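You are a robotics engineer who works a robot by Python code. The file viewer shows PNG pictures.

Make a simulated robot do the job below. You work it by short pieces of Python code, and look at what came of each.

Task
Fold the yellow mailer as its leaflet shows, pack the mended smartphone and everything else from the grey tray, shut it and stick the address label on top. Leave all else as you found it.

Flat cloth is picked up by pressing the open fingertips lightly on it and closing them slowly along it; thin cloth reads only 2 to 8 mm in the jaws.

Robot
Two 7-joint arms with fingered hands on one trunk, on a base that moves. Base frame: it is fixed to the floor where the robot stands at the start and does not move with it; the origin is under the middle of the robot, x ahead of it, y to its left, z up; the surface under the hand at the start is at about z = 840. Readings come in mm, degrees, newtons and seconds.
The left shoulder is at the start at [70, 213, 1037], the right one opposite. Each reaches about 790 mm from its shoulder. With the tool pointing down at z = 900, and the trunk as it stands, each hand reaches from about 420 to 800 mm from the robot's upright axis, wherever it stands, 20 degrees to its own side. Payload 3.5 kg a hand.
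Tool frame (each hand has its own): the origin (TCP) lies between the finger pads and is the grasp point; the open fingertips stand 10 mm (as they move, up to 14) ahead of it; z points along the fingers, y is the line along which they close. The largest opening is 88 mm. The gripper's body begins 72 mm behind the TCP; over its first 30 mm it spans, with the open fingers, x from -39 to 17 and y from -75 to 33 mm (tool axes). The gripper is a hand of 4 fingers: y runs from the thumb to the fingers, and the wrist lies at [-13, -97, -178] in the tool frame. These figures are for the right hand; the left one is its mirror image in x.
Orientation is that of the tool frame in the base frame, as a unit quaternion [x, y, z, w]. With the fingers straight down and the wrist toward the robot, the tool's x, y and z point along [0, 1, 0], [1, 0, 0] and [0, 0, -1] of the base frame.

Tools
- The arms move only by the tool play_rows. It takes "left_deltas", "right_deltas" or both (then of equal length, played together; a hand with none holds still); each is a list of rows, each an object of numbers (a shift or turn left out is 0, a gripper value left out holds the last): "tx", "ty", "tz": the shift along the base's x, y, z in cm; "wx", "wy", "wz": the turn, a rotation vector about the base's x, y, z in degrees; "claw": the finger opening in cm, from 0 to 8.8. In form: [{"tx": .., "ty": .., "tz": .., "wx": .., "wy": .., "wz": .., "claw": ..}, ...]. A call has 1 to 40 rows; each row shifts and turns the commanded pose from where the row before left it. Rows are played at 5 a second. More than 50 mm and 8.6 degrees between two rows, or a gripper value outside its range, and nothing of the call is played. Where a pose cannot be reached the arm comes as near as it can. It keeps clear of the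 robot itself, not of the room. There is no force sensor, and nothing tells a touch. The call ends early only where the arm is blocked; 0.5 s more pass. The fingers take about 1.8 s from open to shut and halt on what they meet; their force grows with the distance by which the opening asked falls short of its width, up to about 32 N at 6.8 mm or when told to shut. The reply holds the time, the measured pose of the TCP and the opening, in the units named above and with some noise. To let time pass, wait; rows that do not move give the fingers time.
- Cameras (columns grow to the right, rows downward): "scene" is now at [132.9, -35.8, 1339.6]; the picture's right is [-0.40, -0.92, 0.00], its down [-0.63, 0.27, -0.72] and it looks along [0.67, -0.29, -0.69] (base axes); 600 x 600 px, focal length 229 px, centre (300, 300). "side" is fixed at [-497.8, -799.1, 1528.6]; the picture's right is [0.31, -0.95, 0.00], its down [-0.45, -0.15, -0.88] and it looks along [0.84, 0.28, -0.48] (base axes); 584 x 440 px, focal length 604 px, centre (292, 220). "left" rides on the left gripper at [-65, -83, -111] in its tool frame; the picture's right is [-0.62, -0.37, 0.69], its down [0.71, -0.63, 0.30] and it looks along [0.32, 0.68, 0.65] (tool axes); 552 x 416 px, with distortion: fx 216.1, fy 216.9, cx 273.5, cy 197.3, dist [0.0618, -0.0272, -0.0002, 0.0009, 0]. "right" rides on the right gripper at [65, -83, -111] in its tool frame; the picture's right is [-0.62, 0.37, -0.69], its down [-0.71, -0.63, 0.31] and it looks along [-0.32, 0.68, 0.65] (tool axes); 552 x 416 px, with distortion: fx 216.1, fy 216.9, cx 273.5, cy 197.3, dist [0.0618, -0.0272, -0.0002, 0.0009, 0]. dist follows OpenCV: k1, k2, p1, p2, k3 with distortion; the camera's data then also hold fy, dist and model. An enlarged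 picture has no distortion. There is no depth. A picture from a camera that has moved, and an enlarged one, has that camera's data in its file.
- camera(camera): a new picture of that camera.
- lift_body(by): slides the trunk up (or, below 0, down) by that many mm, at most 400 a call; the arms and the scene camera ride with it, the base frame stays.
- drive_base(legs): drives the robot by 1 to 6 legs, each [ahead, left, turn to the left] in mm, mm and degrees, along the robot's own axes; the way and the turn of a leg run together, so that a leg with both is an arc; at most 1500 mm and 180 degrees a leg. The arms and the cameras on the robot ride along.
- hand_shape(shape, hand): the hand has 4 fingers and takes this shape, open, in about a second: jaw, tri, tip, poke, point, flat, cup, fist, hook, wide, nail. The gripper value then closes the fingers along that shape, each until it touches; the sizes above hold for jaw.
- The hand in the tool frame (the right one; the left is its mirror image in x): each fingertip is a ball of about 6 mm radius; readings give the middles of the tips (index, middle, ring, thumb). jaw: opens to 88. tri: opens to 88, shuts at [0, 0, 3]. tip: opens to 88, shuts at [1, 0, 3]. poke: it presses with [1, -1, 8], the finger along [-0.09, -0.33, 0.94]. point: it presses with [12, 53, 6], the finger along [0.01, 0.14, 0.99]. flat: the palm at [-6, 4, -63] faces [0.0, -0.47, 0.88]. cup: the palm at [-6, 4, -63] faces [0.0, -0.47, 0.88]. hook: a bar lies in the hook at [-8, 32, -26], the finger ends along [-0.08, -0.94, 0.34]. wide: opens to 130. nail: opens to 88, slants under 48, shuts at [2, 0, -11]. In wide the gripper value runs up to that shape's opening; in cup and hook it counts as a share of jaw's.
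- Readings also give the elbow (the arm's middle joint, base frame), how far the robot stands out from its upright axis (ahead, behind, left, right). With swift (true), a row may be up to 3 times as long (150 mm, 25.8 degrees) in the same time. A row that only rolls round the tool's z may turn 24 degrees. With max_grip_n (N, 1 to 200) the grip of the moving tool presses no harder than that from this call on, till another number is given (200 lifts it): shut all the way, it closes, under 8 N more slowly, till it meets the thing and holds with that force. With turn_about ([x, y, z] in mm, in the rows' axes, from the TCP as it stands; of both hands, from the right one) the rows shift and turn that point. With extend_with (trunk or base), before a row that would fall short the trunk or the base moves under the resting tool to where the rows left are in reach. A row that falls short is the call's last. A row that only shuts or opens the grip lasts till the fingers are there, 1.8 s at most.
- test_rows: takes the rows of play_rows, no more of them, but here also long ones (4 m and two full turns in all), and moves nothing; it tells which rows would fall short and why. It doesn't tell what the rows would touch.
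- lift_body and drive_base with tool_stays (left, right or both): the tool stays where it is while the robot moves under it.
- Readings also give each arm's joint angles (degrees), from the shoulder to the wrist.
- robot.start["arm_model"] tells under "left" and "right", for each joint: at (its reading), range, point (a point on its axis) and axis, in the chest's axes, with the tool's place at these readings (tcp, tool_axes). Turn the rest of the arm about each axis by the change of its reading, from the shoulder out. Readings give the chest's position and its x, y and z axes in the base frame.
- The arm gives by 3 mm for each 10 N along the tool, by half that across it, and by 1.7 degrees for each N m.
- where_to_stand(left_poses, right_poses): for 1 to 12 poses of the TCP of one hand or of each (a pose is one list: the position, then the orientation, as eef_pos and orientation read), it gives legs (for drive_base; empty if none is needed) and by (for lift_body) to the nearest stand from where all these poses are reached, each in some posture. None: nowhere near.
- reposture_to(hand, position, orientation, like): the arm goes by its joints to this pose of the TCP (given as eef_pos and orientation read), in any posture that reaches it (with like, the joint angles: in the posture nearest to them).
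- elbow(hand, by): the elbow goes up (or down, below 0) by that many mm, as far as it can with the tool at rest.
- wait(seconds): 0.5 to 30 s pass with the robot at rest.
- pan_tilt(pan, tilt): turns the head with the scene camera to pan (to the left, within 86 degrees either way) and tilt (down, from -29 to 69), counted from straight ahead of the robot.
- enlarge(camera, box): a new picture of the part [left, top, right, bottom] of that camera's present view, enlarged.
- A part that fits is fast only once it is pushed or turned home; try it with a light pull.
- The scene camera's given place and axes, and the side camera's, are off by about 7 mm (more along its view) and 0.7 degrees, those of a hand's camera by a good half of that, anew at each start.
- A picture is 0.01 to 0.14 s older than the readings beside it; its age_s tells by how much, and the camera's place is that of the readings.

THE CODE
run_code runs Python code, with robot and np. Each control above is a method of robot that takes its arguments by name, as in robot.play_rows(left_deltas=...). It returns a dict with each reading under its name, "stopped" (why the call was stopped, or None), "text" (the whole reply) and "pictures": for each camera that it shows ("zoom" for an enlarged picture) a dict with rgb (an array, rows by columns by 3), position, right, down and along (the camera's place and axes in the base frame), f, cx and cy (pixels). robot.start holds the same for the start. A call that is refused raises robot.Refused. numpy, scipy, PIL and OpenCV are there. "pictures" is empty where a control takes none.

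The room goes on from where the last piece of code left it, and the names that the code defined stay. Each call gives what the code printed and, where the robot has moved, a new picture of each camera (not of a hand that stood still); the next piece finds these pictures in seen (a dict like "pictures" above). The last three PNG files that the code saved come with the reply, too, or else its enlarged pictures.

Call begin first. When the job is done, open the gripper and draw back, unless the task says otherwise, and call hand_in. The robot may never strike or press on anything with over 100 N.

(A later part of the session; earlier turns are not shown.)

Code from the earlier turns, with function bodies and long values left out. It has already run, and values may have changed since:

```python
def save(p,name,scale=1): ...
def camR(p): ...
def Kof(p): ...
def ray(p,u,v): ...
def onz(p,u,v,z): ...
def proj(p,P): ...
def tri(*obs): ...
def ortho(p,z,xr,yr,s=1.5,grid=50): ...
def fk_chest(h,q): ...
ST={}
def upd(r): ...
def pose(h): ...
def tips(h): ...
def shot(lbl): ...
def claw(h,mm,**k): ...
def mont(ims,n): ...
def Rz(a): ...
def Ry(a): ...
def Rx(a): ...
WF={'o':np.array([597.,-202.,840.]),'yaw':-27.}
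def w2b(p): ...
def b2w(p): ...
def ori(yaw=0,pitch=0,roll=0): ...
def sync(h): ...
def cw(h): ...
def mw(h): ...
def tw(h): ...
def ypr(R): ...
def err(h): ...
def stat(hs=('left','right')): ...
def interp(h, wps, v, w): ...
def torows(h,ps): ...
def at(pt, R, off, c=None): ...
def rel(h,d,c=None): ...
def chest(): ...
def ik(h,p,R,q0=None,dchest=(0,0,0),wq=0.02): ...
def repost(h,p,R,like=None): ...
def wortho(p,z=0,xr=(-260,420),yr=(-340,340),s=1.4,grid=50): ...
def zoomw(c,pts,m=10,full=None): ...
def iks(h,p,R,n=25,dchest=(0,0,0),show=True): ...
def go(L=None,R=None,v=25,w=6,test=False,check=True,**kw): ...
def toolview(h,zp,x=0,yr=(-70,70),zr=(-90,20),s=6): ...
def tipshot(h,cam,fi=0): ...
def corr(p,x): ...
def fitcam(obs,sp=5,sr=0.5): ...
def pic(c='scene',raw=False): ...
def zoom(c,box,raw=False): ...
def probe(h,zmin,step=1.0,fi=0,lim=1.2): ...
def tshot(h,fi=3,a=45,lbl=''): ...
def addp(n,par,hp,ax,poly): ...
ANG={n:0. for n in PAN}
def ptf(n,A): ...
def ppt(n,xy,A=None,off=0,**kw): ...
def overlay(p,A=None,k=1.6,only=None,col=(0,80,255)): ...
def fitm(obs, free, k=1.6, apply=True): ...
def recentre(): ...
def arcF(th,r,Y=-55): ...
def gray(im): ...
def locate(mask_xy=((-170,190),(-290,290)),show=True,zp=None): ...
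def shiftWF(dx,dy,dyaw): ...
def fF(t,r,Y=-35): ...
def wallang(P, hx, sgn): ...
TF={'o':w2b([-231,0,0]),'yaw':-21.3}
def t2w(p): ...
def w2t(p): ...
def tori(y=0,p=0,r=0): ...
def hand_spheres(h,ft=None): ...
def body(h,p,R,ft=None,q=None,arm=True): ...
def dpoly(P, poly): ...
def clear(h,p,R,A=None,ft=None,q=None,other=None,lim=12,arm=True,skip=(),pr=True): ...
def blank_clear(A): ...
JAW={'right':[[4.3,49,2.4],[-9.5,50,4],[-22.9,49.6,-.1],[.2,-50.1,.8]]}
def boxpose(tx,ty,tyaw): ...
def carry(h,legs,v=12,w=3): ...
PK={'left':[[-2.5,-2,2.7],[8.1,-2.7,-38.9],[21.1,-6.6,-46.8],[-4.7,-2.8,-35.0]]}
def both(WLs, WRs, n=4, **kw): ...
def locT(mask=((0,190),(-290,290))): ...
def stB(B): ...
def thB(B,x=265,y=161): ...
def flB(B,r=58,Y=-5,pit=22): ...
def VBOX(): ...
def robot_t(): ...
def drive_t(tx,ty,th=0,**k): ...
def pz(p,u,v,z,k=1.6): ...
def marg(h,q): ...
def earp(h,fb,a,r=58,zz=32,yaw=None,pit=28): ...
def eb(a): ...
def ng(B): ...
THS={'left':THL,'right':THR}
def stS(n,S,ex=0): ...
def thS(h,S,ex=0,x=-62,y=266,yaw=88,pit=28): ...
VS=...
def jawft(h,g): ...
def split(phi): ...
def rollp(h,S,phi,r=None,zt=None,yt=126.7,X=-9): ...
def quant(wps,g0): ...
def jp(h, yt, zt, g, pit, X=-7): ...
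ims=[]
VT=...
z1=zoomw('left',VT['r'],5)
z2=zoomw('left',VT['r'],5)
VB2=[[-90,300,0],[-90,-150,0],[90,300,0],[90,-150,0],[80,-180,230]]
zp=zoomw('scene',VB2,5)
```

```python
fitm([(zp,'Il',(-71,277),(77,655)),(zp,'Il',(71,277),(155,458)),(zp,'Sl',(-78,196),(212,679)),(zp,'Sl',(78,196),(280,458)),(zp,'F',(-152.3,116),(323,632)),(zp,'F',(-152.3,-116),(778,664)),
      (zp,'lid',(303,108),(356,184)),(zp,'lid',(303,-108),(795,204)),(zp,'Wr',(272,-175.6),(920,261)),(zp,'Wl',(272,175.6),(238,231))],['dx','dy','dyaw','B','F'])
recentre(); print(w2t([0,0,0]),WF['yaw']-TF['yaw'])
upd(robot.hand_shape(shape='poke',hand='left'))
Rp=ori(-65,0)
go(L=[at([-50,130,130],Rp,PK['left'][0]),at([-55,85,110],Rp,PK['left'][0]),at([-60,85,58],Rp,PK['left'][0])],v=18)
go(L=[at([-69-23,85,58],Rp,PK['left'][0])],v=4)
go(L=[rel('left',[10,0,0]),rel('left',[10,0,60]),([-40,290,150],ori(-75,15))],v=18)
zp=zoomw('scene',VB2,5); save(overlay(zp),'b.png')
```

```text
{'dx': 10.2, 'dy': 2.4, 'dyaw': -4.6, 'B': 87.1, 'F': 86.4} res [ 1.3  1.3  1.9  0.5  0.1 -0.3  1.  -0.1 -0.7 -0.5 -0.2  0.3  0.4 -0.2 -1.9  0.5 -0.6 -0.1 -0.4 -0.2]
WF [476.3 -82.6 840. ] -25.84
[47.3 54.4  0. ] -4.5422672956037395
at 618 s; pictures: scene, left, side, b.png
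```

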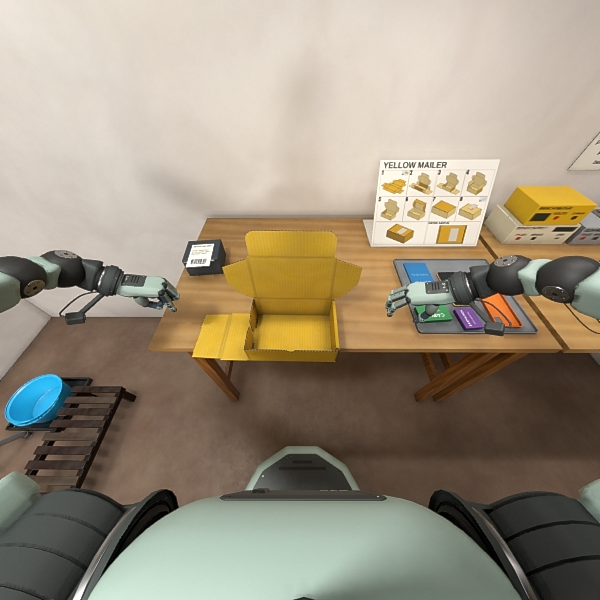

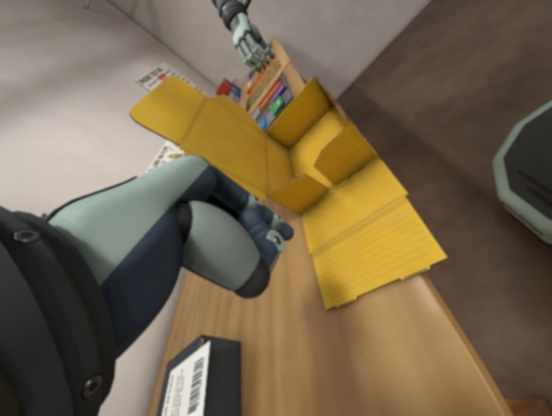

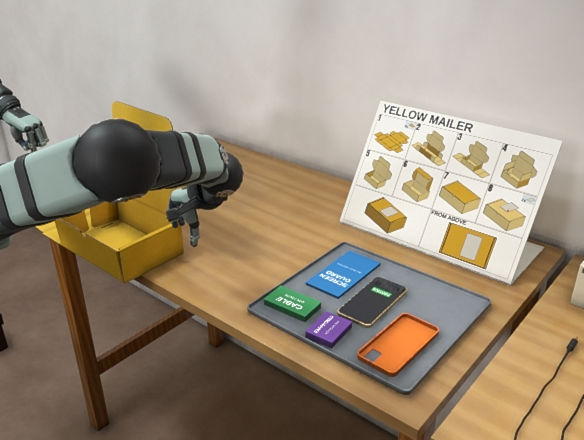

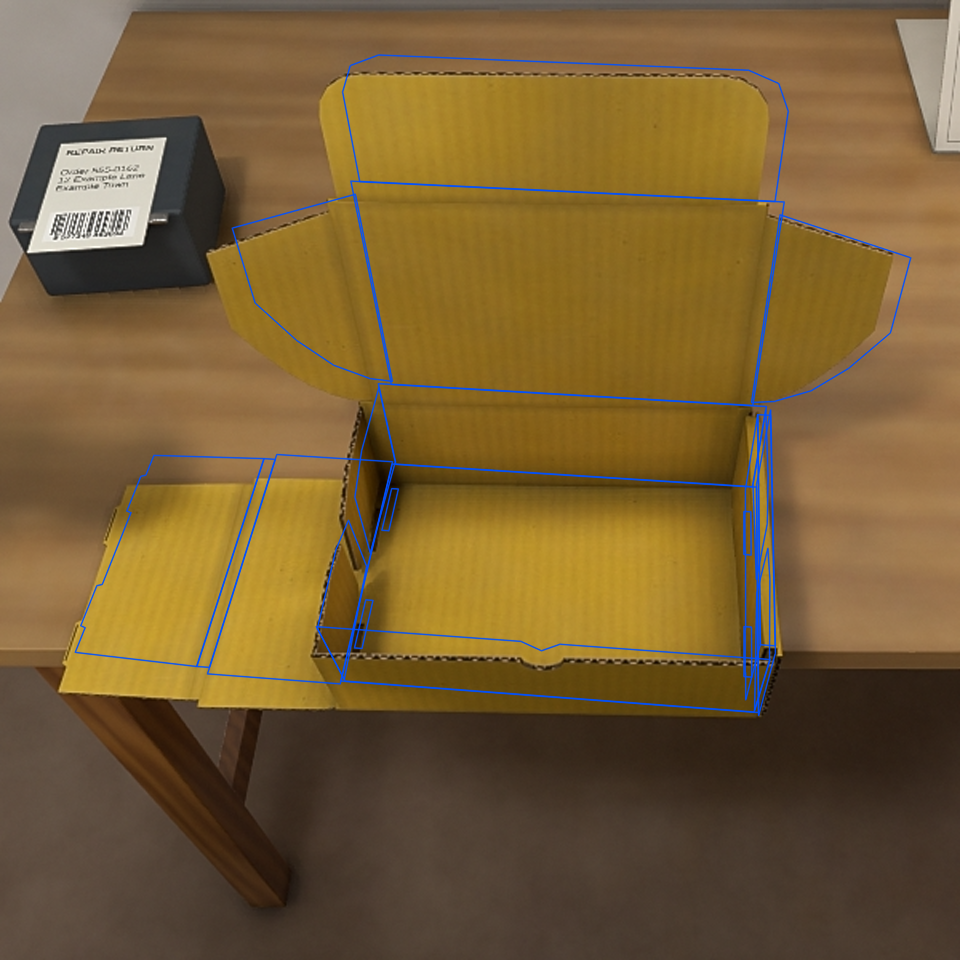

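```python
fitm([(zp,'Il',(-71,277),(59,692)),(zp,'Il',(71,277),(127,486)),(zp,'Sl',(-78,196),(197,708)),(zp,'Sl',(78,196),(255,479)),(zp,'F',(-152.3,116),(312,656)),(zp,'F',(-152.3,-116),(771,663)),
      (zp,'lid',(303,108),(328,199)),(zp,'lid',(303,-108),(769,203)),(zp,'Wr',(272,-175.6),(895,254)),(zp,'Wl',(272,175.6),(207,252))],['dx','dy','dyaw','B','F'])
recentre(); print(w2t([0,0,0]),WF['yaw']-TF['yaw'],w2t([-71,270,0]))
upd(robot.hand_shape(shape='nail',hand='left')); claw('left',45); THS['left']=np.array(ST['left_fingertips'][3]); print(THS['left'])
PH=np.array([0,-30,8.0]);RH=ori(60,-1)
clear('right',PH,RH,None,JAW['right'],skip=('bot',),lim=15)
go(R=[(PH+[-10,-70,130],RH,88),(PH+[0,0,110],RH),(PH+[0,0,9],RH)],max_grip_n=3); go(R=[(PH,RH)],v=4); stat(['right'])
xl=-61; print(w2t([xl,266,0]))
Rl=ori(-88,28)
go(L=[at([xl-1,315,50],Rl,THS['left']),at([xl-1,298,-10],Rl,THS['left'])],v=15); go(L=[at([xl,266,-9.5],Rl,THS['left'])],v=8); im0=tshot('left',a=80)
go(L=[thS('left',S,0,x) for S,x in ((0,xl),(4,xl),(8,xl),(14,-59),(20,-57),(28,-54),(36,-52),(44,-50),(52,-50))],v=12)
save(np.hstack([im0,tshot('left',a=110)]),'a.png')
zp=zoomw('scene',VS['l'],5); save(overlay(zp,dict(ANG,**stS('l',52))),'b.png'); stat()
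```

```text
{'dx': -10.0, 'dy': 3.4, 'dyaw': 3.2, 'B': 86.6, 'F': 86.8} res [ 0.7  0.7  1.9  0.2  0.9 -0.   1.1  0.4 -0.5 -0.9  0.4  0.8 -0.2  0.  -1.9  0.5 -1.4  0.4 -0.1 -0.4]
WF [468.8 -75.3 840. ] -22.62
[37.5 58.6  0. ] -1.322538957930174 [-27.2 330.1   0. ]
[ -1.  -28.6 -11.1]
[  0. -30.   8.] ik0 [111  16  41 105  12   6 -63] [(-3, 'table', 'midtip')]
R tcp [  1.3 -26.3  12.8] ypr [59.9 -0.2 -0.5] err [1.3 3.7 4.8] [ 0.5 -0.8 -0.1] gap 85.0 idx [21.6 17.9  9.6] th [-24.4 -69.3  11.4] q [113  14  39 106   9   7 -62]
[-17.3 325.9   0. ]
L tcp [-47.5 164.2 131.3] ypr [-87.8  28.1   0. ] err [ 0.4 -1.4  1.3] [-0.1 -0.   0.2] gap 44.9 idx [-47.8 143.9 154.4] th [-49.1 194.6 127.4] q [ 127   62   28  105   -2  -51 -108]
R tcp [  1.7 -26.6  12.9] ypr [59.7  0.2 -0.6] err [1.7 3.4 4.9] [ 0.7 -1.1 -0.2] gap 87.0 idx [22.1 17.5 10. ] th [-24.1 -69.6  11.3] q [113  14  39 106   9   8 -62]
at 634 s; pictures: scene, right, left, side, a.png, b.png
```

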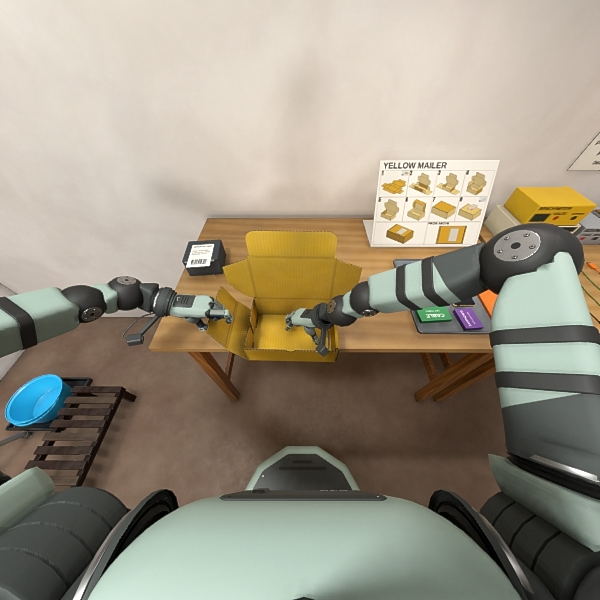

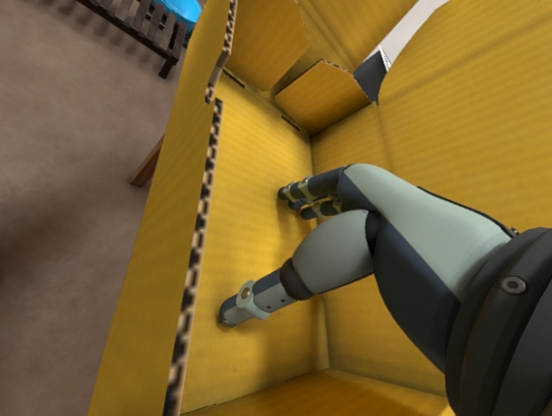

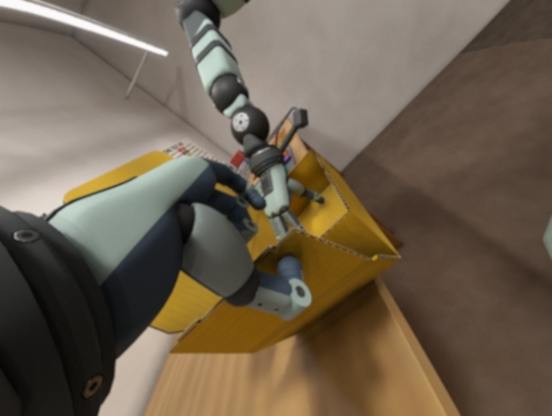

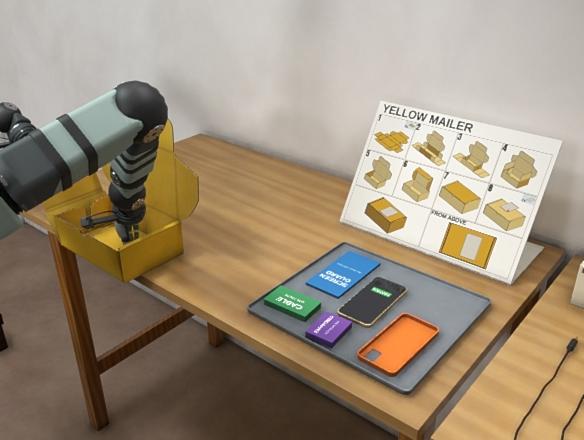

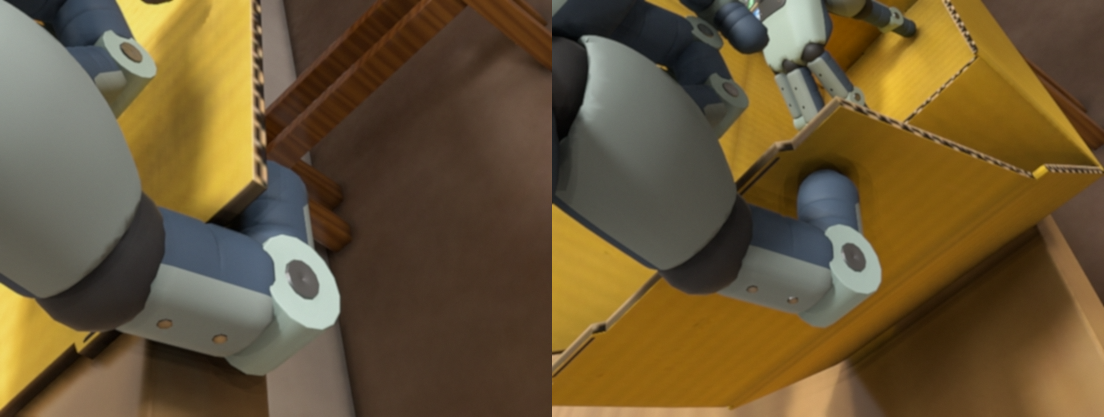

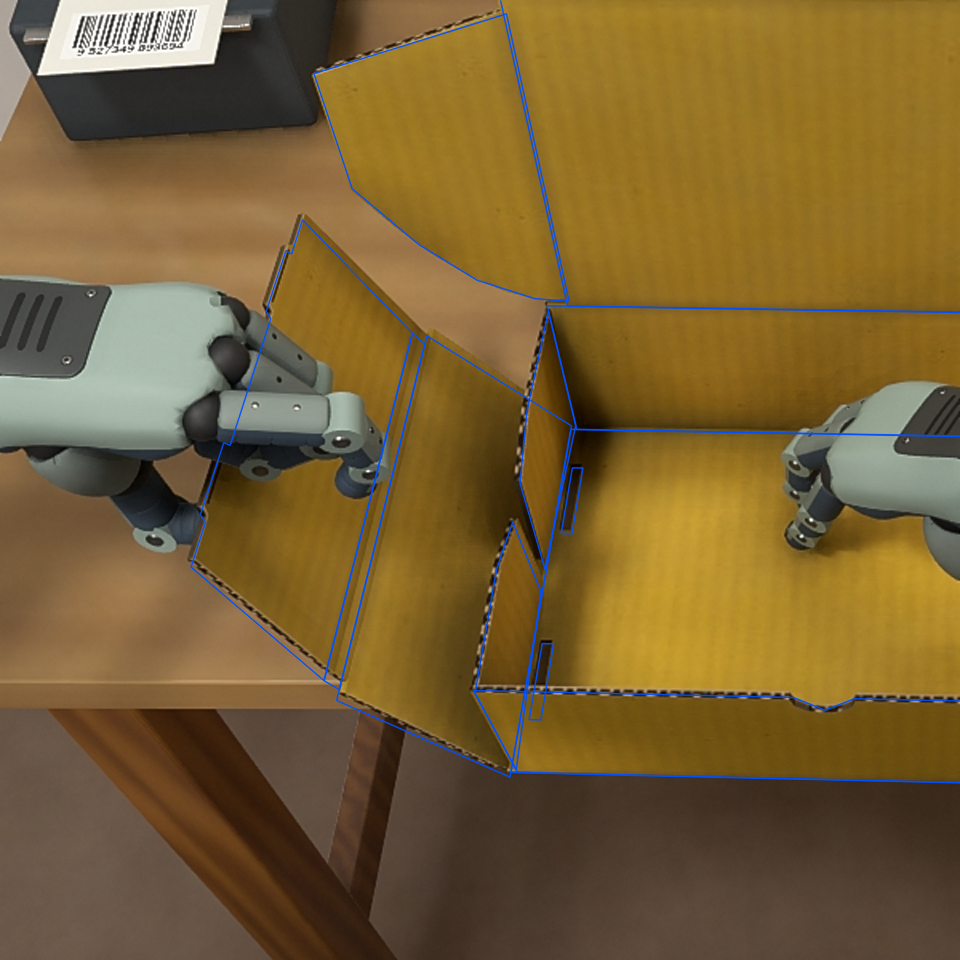

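```python
go(L=[thS('left',S,ex,-50) for S,ex in ((60,0),(68,0),(76,0),(84,0),(90,0),(90,10),(90,18))],v=10)
go(L=[thS('left',S,ex,-50) for S,ex in ((90,5),(84,0),(76,0),(68,0),(60,0),(52,0),(44,0))],v=9)
go(L=[rel('left',[0,15,15]),rel('left',[0,50,70])],v=15)
go(R=[rel('right',[0,0,14])],v=7); PH=np.array([-2,-46,7.5]); go(R=[(PH+[0,0,13],RH)],v=15); go(R=[(PH,RH)],v=4)
upd(robot.hand_shape(shape='jaw',hand='left')); claw('left',46,max_grip_n=3); upd(robot.wait(seconds=1))
ANG.update(Sl=55,Pl=3,Il=3)
def rollf(h,S,phi,r,pit,g=46,X=-7):
    s=1 if h=='left' else -1;n=h[0];P,I=split(phi); A={'S'+n:S,'P'+n:P,'I'+n:I}
    F=ppt('I'+n,(X,s*(203.5+r)),off=-7.5,**A); F[0]=X
    return at(F,ori(-s*90,pit),[0,g/2+6,3]),A
SEQ2=[(42,0,52,35),(46,0,52,35),(54,3,52,35),(62,7,52,35),(70,12,52,35),(78,18,51,35),(84,23,50,35),(89,30,49,35),(89,45,45,33),(89,60,40,30),(89,75,37,29),(89,90,36,27)]
q=None
for S,ph,r_,pit in SEQ2:
    w,A=rollf('left',S,ph,r_,pit); q=clear('left',w[0],w[1],A if S>50 else None,None,q,other=cw('right'),lim=5)
zp=zoomw('scene',VS['l'],5); save(overlay(zp),'b.png')
```

```text
[ -7. 251.  73.] ik0 [  95   61   50   73   -8  -76 -113] []
[ -7. 245.  81.] ik0 [  97   61   49   75   -7  -75 -112] []
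[ -7. 228.  96.] ik0 [ 101   62   48   79   -5  -72 -111] [(-6, 'Il', 'idxDIP'), (-6, 'Il', 'midDIP')]
[ -7. 209. 108.] ik0 [ 104   62   48   83   -4  -69 -110] [(-6, 'Il', 'midDIP'), (-4, 'Il', 'idxDIP')]
[ -7. 187. 118.] ik0 [ 105   61   48   87   -3  -65 -109] [(-1, 'Il', 'midDIP'), (0, 'Il', 'midtip')]
[ -7. 162. 122.] ik0 [ 105   60   50   90   -3  -61 -108] [(0, 'Il', 'idxtip'), (0, 'Il', 'midtip')]
[ -7. 144. 122.] ik0 [ 105   59   50   92   -3  -58 -107] [(0, 'Il', 'idxtip'), (0, 'Il', 'midtip')]
[ -7. 126. 118.] ik0 [ 104   57   51   93   -4  -55 -107] [(0, 'Il', 'idxtip'), (0, 'Il', 'midtip')]
[ -7. 117. 110.] ik0 [ 104   56   50   94   -3  -52 -107] [(0, 'Il', 'idxtip'), (0, 'Il', 'midtip')]
[ -7. 112. 100.] ik0 [ 105   54   49   95   -1  -50 -108] [(0, 'Il', 'idxtip'), (0, 'Il', 'midtip')]
[ -7. 108.  90.] ik0 [ 105   53   48   95   -1  -49 -109] [(0, 'Il', 'idxtip'), (0, 'Il', 'midtip'), (4, 'Sl', 'thtip')]
[ -7. 105.  81.] ik0 [ 105   52   47   95    0  -47 -110] [(0, 'Il', 'idxtip'), (0, 'Il', 'midtip'), (2, 'Sl', 'thtip'), (5, 'Fel', 'thtip')]
at 651 s; pictures: scene, right, left, side, b.png
```

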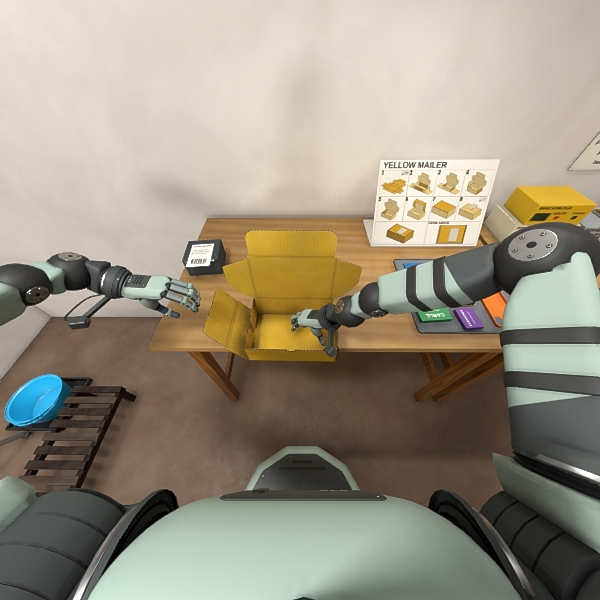

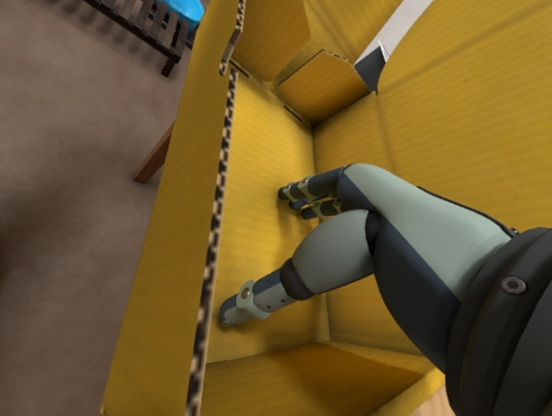

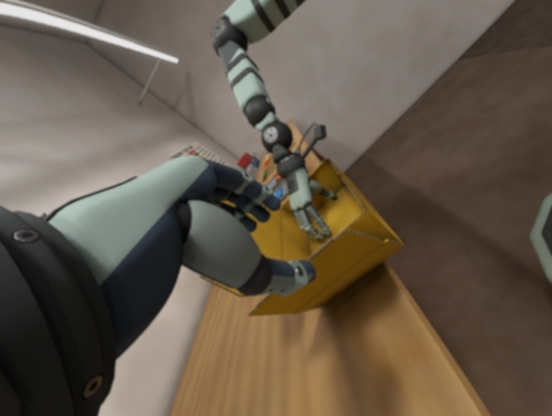

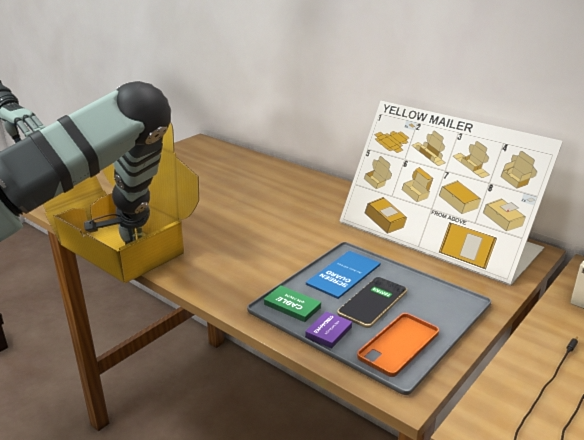

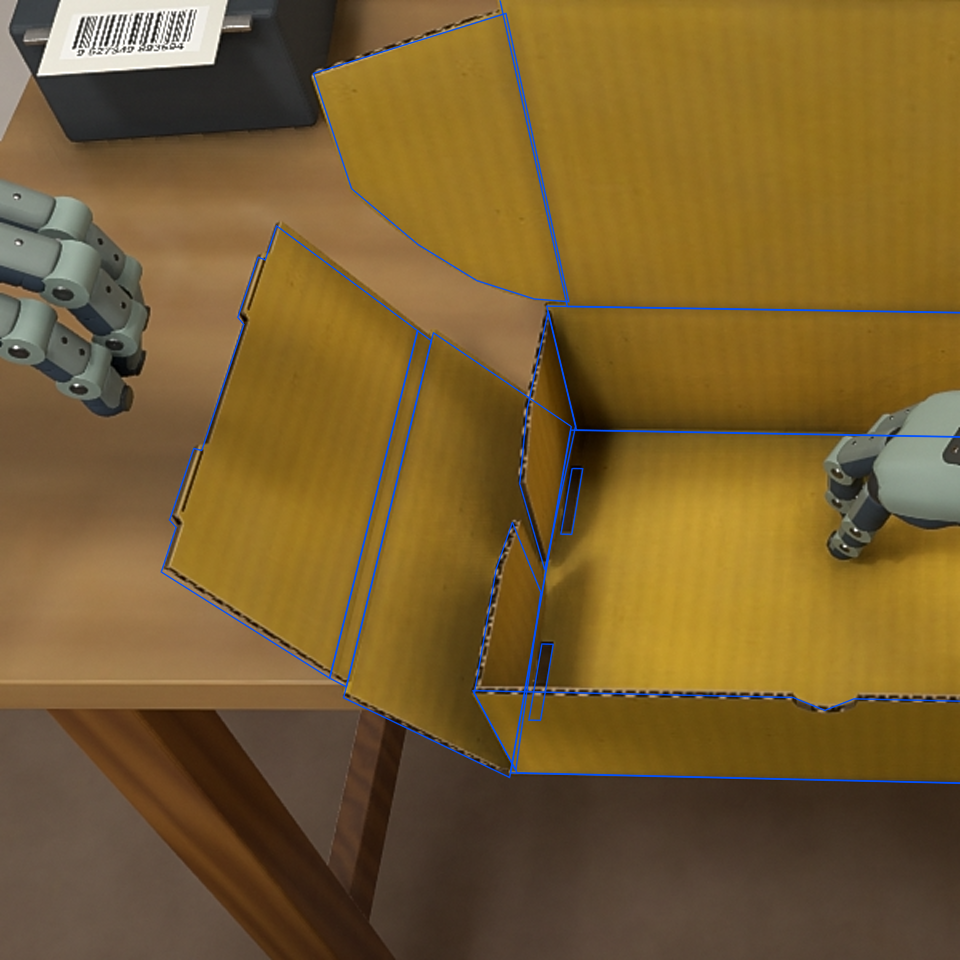

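```python
SEQ2=[(38,0,44,35),(46,0,43,35),(54,3,43,35),(62,7,43,35),(70,12,44,35),(78,18,46,35),(84,23,47,35),(89,30,47,35),(89,45,45,33),(89,60,40,30),(89,75,37,29),(89,90,36,27)]
w,_=rollf('left',*SEQ2[0]); go(L=[(w[0]+[-10,25,50],w[1]),w],v=18)
go(L=[rollf('left',*s)[0] for s in SEQ2[1:]],v=8); stat(['left'])
z1=zoomw('scene',VS['l'],5)
go(L=[jp('left',127,62,46,22),jp('left',126.5,56,46,14),jp('left',126.5,50,46,8)],v=4,w=3); stat(['left'])
zp=zoomw('scene',VS['l'],5); save(np.hstack([overlay(z1,dict(ANG,**rollf('left',*SEQ2[-1])[1]),1.3),overlay(zp,dict(ANG,Sl=90,Pl=80,Il=40),1.3)]),'b.png')
```

```text
L tcp [ -7.  103.5  83.9] ypr [-89.7  27.1   0.3] err [-0.  -1.7  2.8] [-0.1 -0.3  0.4] gap 46.7 idx [-12.5  75.6  92.9] th [ -7.8 129.8  68.5] q [ 107   50   43   96   -4  -46 -108]
L tcp [-6.6 96.5 57.4] ypr [-89.9   7.8   0. ] err [ 0.4 -1.6  0.9] [ 0.2 -0.   0.1] gap 45.3 idx [-11.7  69.9  57.4] th [ -6.8 127.5  49.3] q [ 116   39   37  100    8  -35 -107]
at 662 s; pictures: scene, left, side, b.png
```

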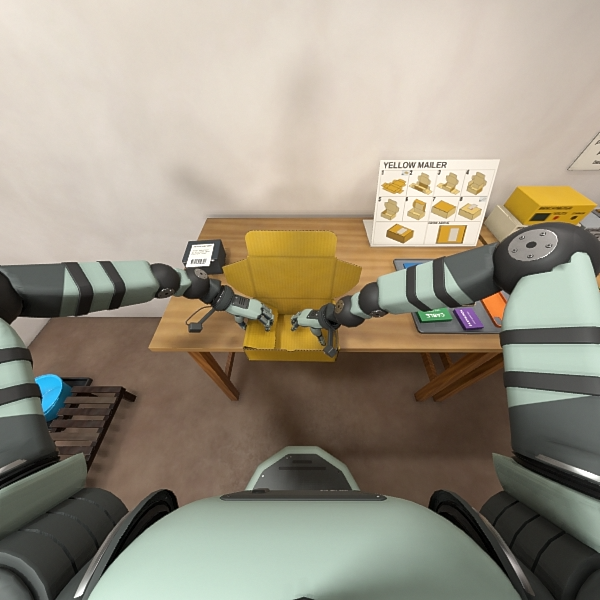

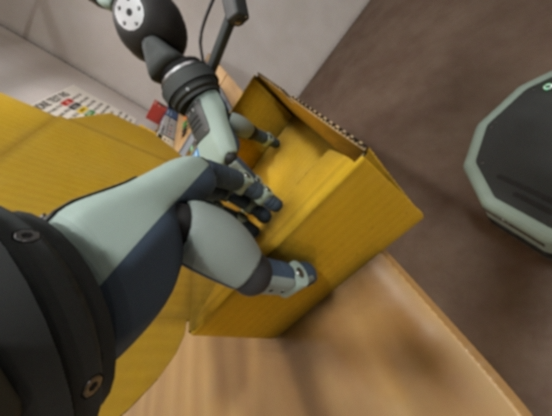

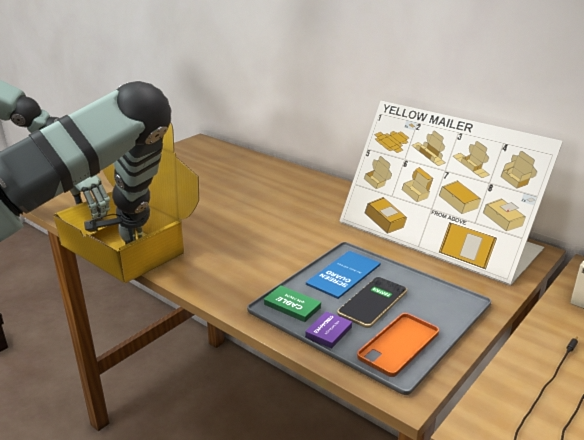

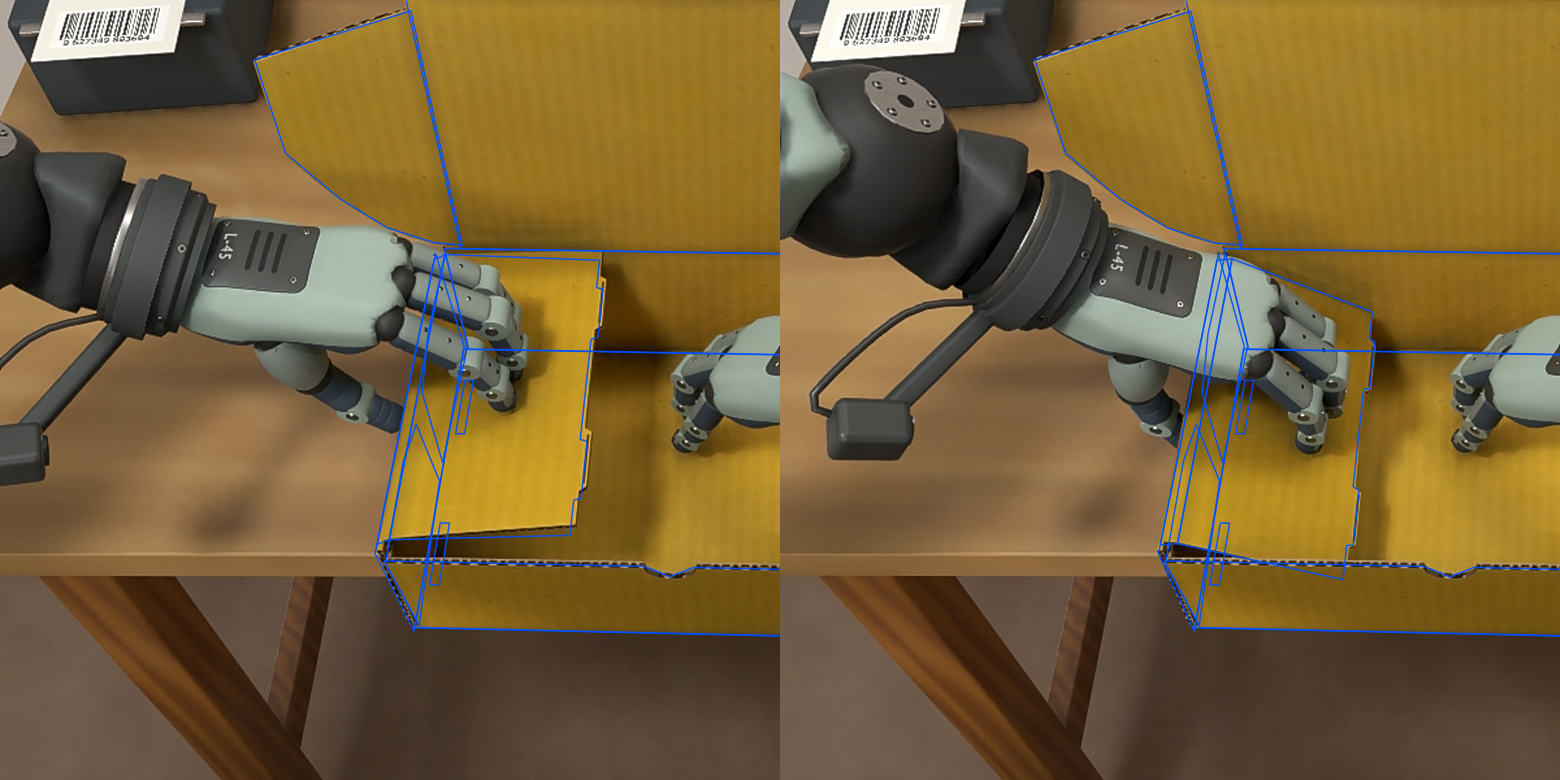

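```python
go(L=[jp('left',127,44,46,4),jp('left',127,37,46,0),jp('left',127,31,46,0)],v=4,w=3); stat(['left'])
go(R=[rel('right',[0,0,12]),rel('right',[0,0,25])],v=8)
go(L=[(np.array([-7,104.,34.]),ori(-90,0),0),(np.array([-7,115,34.]),ori(-90,0))],v=4,max_grip_n=10)
upd(robot.wait(seconds=1.5)); print(ST['left_finger_gap']); ims=[zoomw('right',VT['l'],5)['rgb']]
for f in (20,30):
    claw('left',0,max_grip_n=f); upd(robot.wait(seconds=1.5)); print(f,ST['left_finger_gap'],ST['left_fingertips'])
    if ST['left_finger_gap']<12: break
ims.append(zoomw('right',VT['l'],5)['rgb'])
save(np.hstack(ims),'a.png',1.5); stat(['left'])
```

```text
L tcp [-6.8 96.1 36. ] ypr [-90.1   0.2   0.2] err [ 0.2 -1.9  2.5] [-0.2 -0.2 -0.1] gap 44.7 idx [-11.4  68.2  32.1] th [ -6.8 127.8  32.1] q [ 115   34   38   99   13  -30 -107]
23.2
20 17.0 [[-6.2, 14.0, 3.2], [9.1, 14.2, 3.5], [23.4, 13.1, -1.1], [0.8, -16.8, 1.9]]
30 9.0 [[-4.4, 7.8, 2.2], [8.2, 7.2, 1.9], [23.2, 7.9, -1.6], [0.1, -8.6, 1.5]]
L tcp [ -6.7 113.5  33.5] ypr [-90.1   0.2   0. ] err [ 0.3 -1.5 -0.5] [-0.2 -0.  -0.1] gap 9.0 idx [-11.1 105.7  31.3] th [ -6.6 122.1  32. ] q [ 116   36   36   99   13  -32 -109]
at 673 s; pictures: scene, right, left, side, a.png
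```

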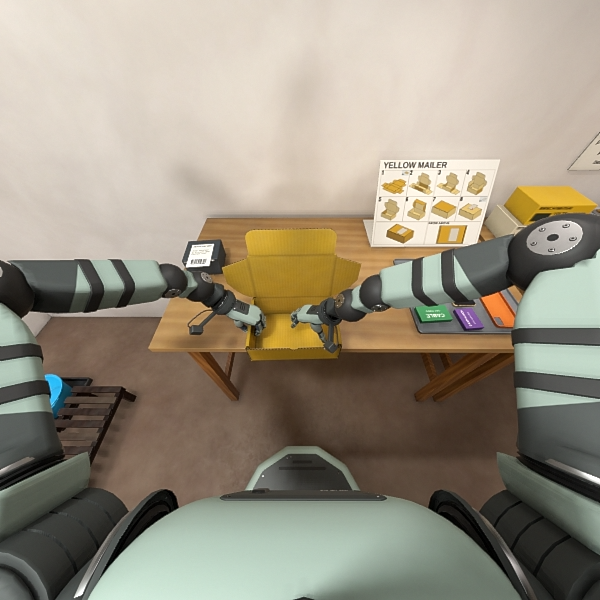

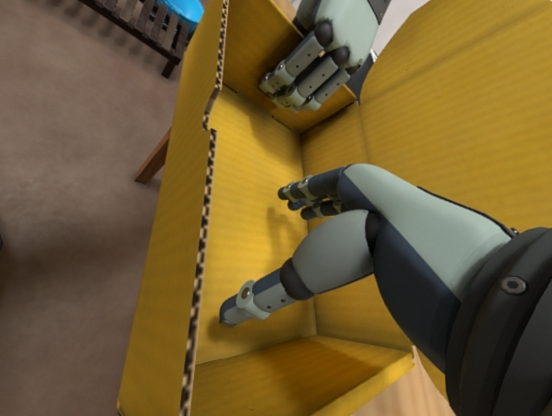

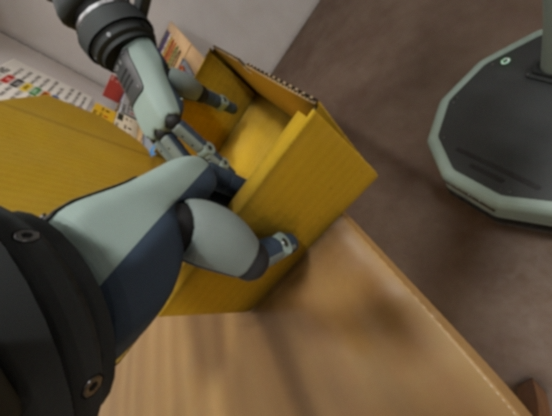

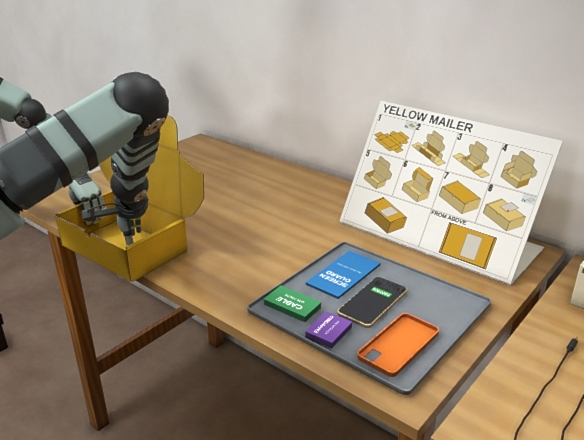

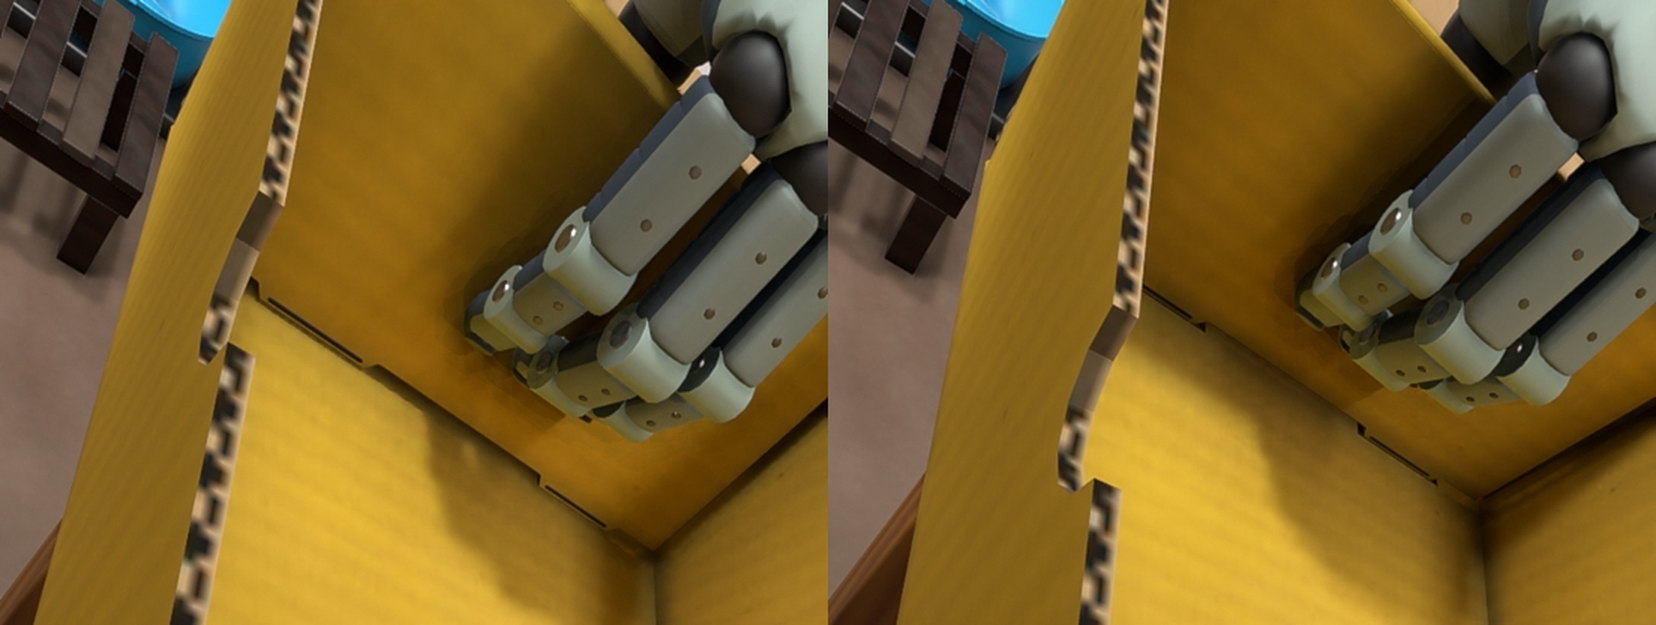

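```python
claw('left',25); claw('left',50); upd(robot.wait(seconds=0.5)); save(zoomw('right',VT['l'],5),'a.png',1.5)
go(R=[rel('right',[0,0,80]),(np.array([-7,-117,115.]),ori(88,0),50)],v=18); upd(robot.wait(seconds=0.5))
ANG.update(Sl=90,Pl=90,Il=90)
VB3=[[-90,190,0],[-90,-190,0],[90,190,0],[90,-190,0],[80,-180,230],[80,180,230]]
zp=zoomw('scene',VB3,5); save(overlay(zp),'b.png')
```

```text
at 678 s; pictures: scene, right, left, side, a.png, b.png
```

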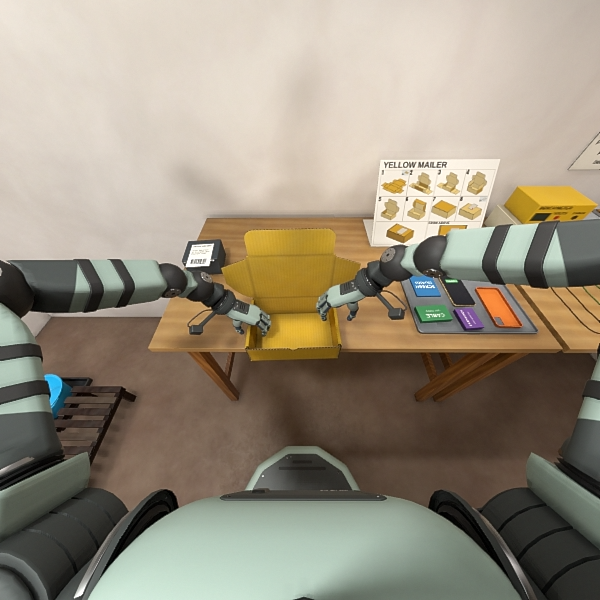

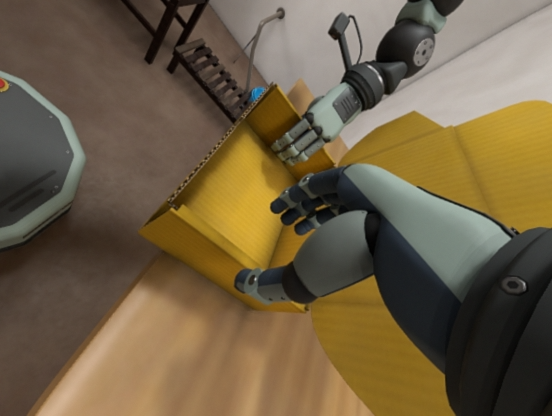

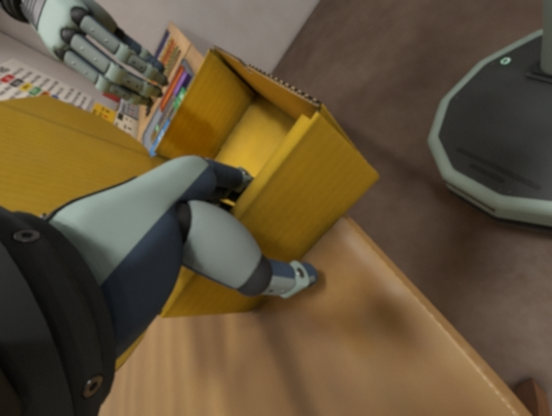

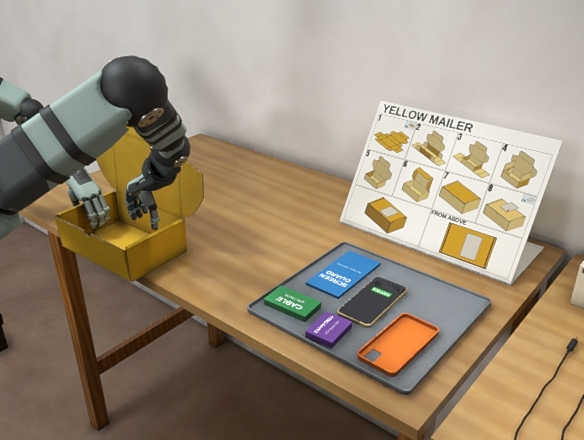

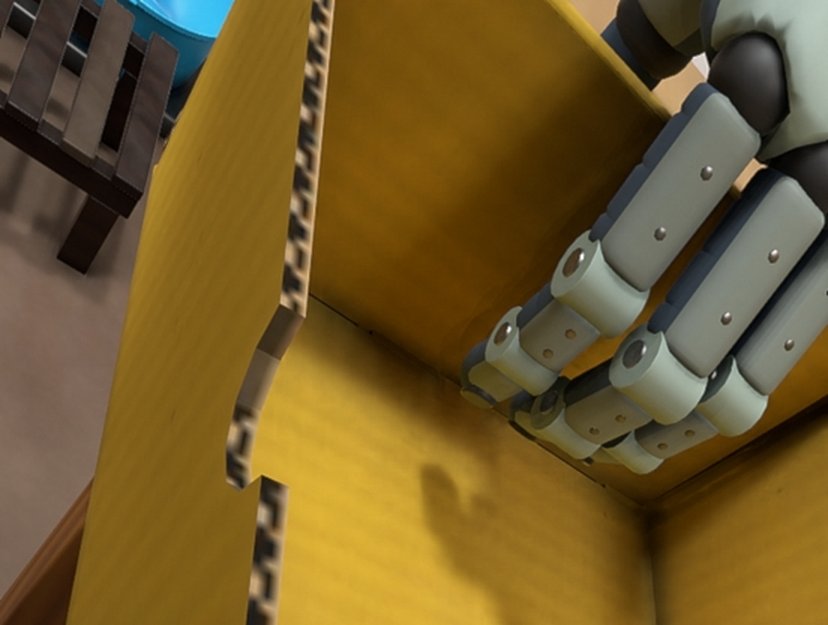

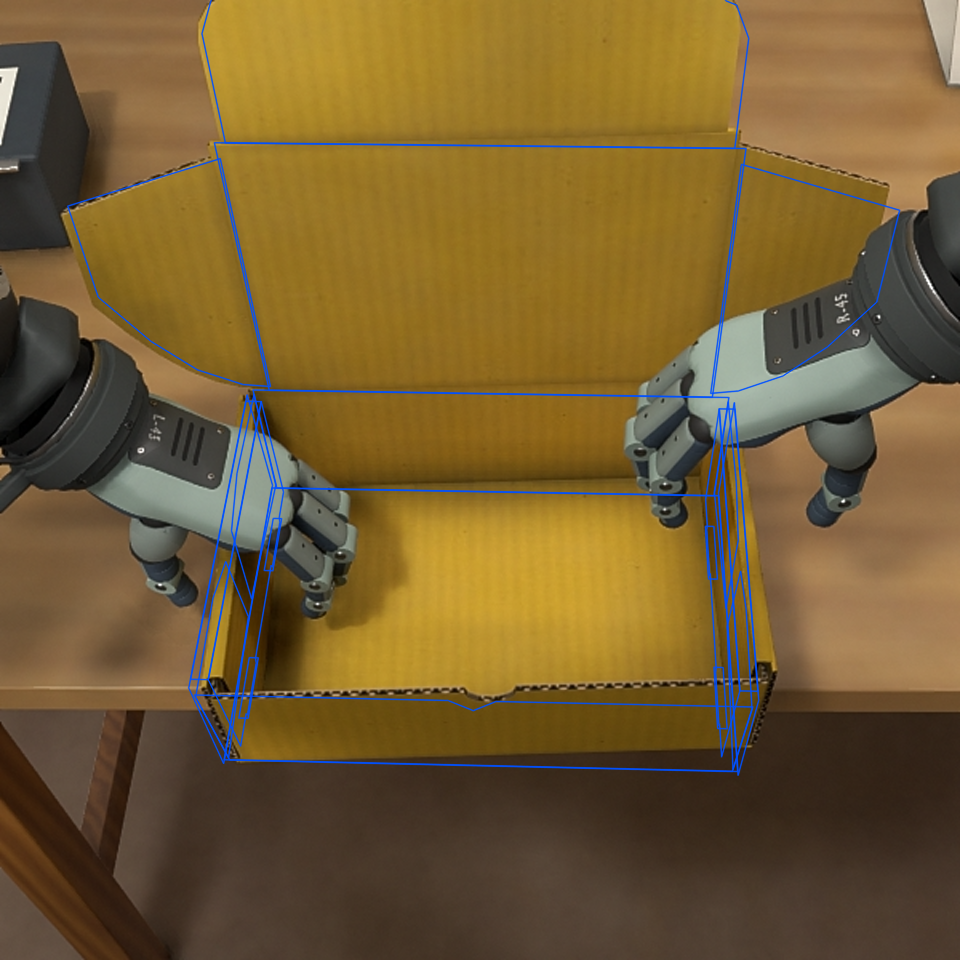

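```python
fitm([(zp,'F',(-152.3,116),(204,698)),(zp,'F',(-152.3,-116),(770,679)),(zp,'F',(-76.2,116),(238,760)),(zp,'F',(-76.2,-116),(750,747)),
      (zp,'lid',(303,108),(209,142)),(zp,'lid',(303,-108),(741,129)),(zp,'Wr',(272,-175.6),(889,186)),(zp,'Wl',(272,175.6),(62,212))],['dx','dy','dyaw','B','F'])
recentre(); print(w2t([0,0,0]),WF['yaw']-TF['yaw'])
go(L=[(np.array([-5,115,45.]),ori(-90,0))],R=[(np.array([-5,-115,110.]),ori(90,0)),(np.array([-5,-115,45.]),ori(90,0))],v=12)
upd(robot.play_rows(left_deltas=[{'claw':0}],right_deltas=[{'claw':0}],max_grip_n=8)); upd(robot.wait(seconds=1)); stat()
c,y=boxpose(120,0,0)
both([(c+Rz(y)@cw('left')[0],Rz(y)@cw('left')[1])],[(c+Rz(y)@cw('right')[0],Rz(y)@cw('right')[1])],10); shiftWF(c[0],c[1],y)
upd(robot.play_rows(left_deltas=[{'claw':4.5}],right_deltas=[{'claw':4.5}]))
go(L=[rel('left',[0,0,65]),([-70,250,170],ori(-60,5))],R=[rel('right',[0,0,65]),([-90,-240,190],ori(55,5))],v=20)
zp=zoomw('scene',VB3,5); save(overlay(zp),'b.png')
```

```text
{'dx': 5.3, 'dy': -2.7, 'dyaw': 3.0, 'B': 86.6, 'F': 86.7} res [ 4.  -1.  -2.3  1.7  3.5  0.6 -3.5  0.4  0.1  0.2 -1.8  0.5  0.2 -0.2 -0.2 -0.3]
WF [472.7 -79.8 840. ] -19.65
[42.8 55.7  0. ] 1.6496067680861017
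L tcp [ -3.2 113.1  44.8] ypr [-90.2   0.1  -0.1] err [ 1.8 -1.9 -0.2] [-0.1  0.1 -0.2] gap 4.2 idx [ -9.2 107.8  41.4] th [ -3.5 125.9  41.6] q [ 117   37   37  101   14  -30 -106]
R tcp [  -5.  -113.    45.6] ypr [89.8  0.2 -0.1] err [0.  2.  0.6] [ 0.2 -0.1 -0.2] gap 4.7 idx [  -9.8 -107.8   41. ] th [  -4.8 -126.1   44. ] q [119  26  31  99   2 -29 -97]
WF [ 524.3 -159.8  840. ] -21.3
at 692 s; pictures: scene, right, left, side, b.png
```

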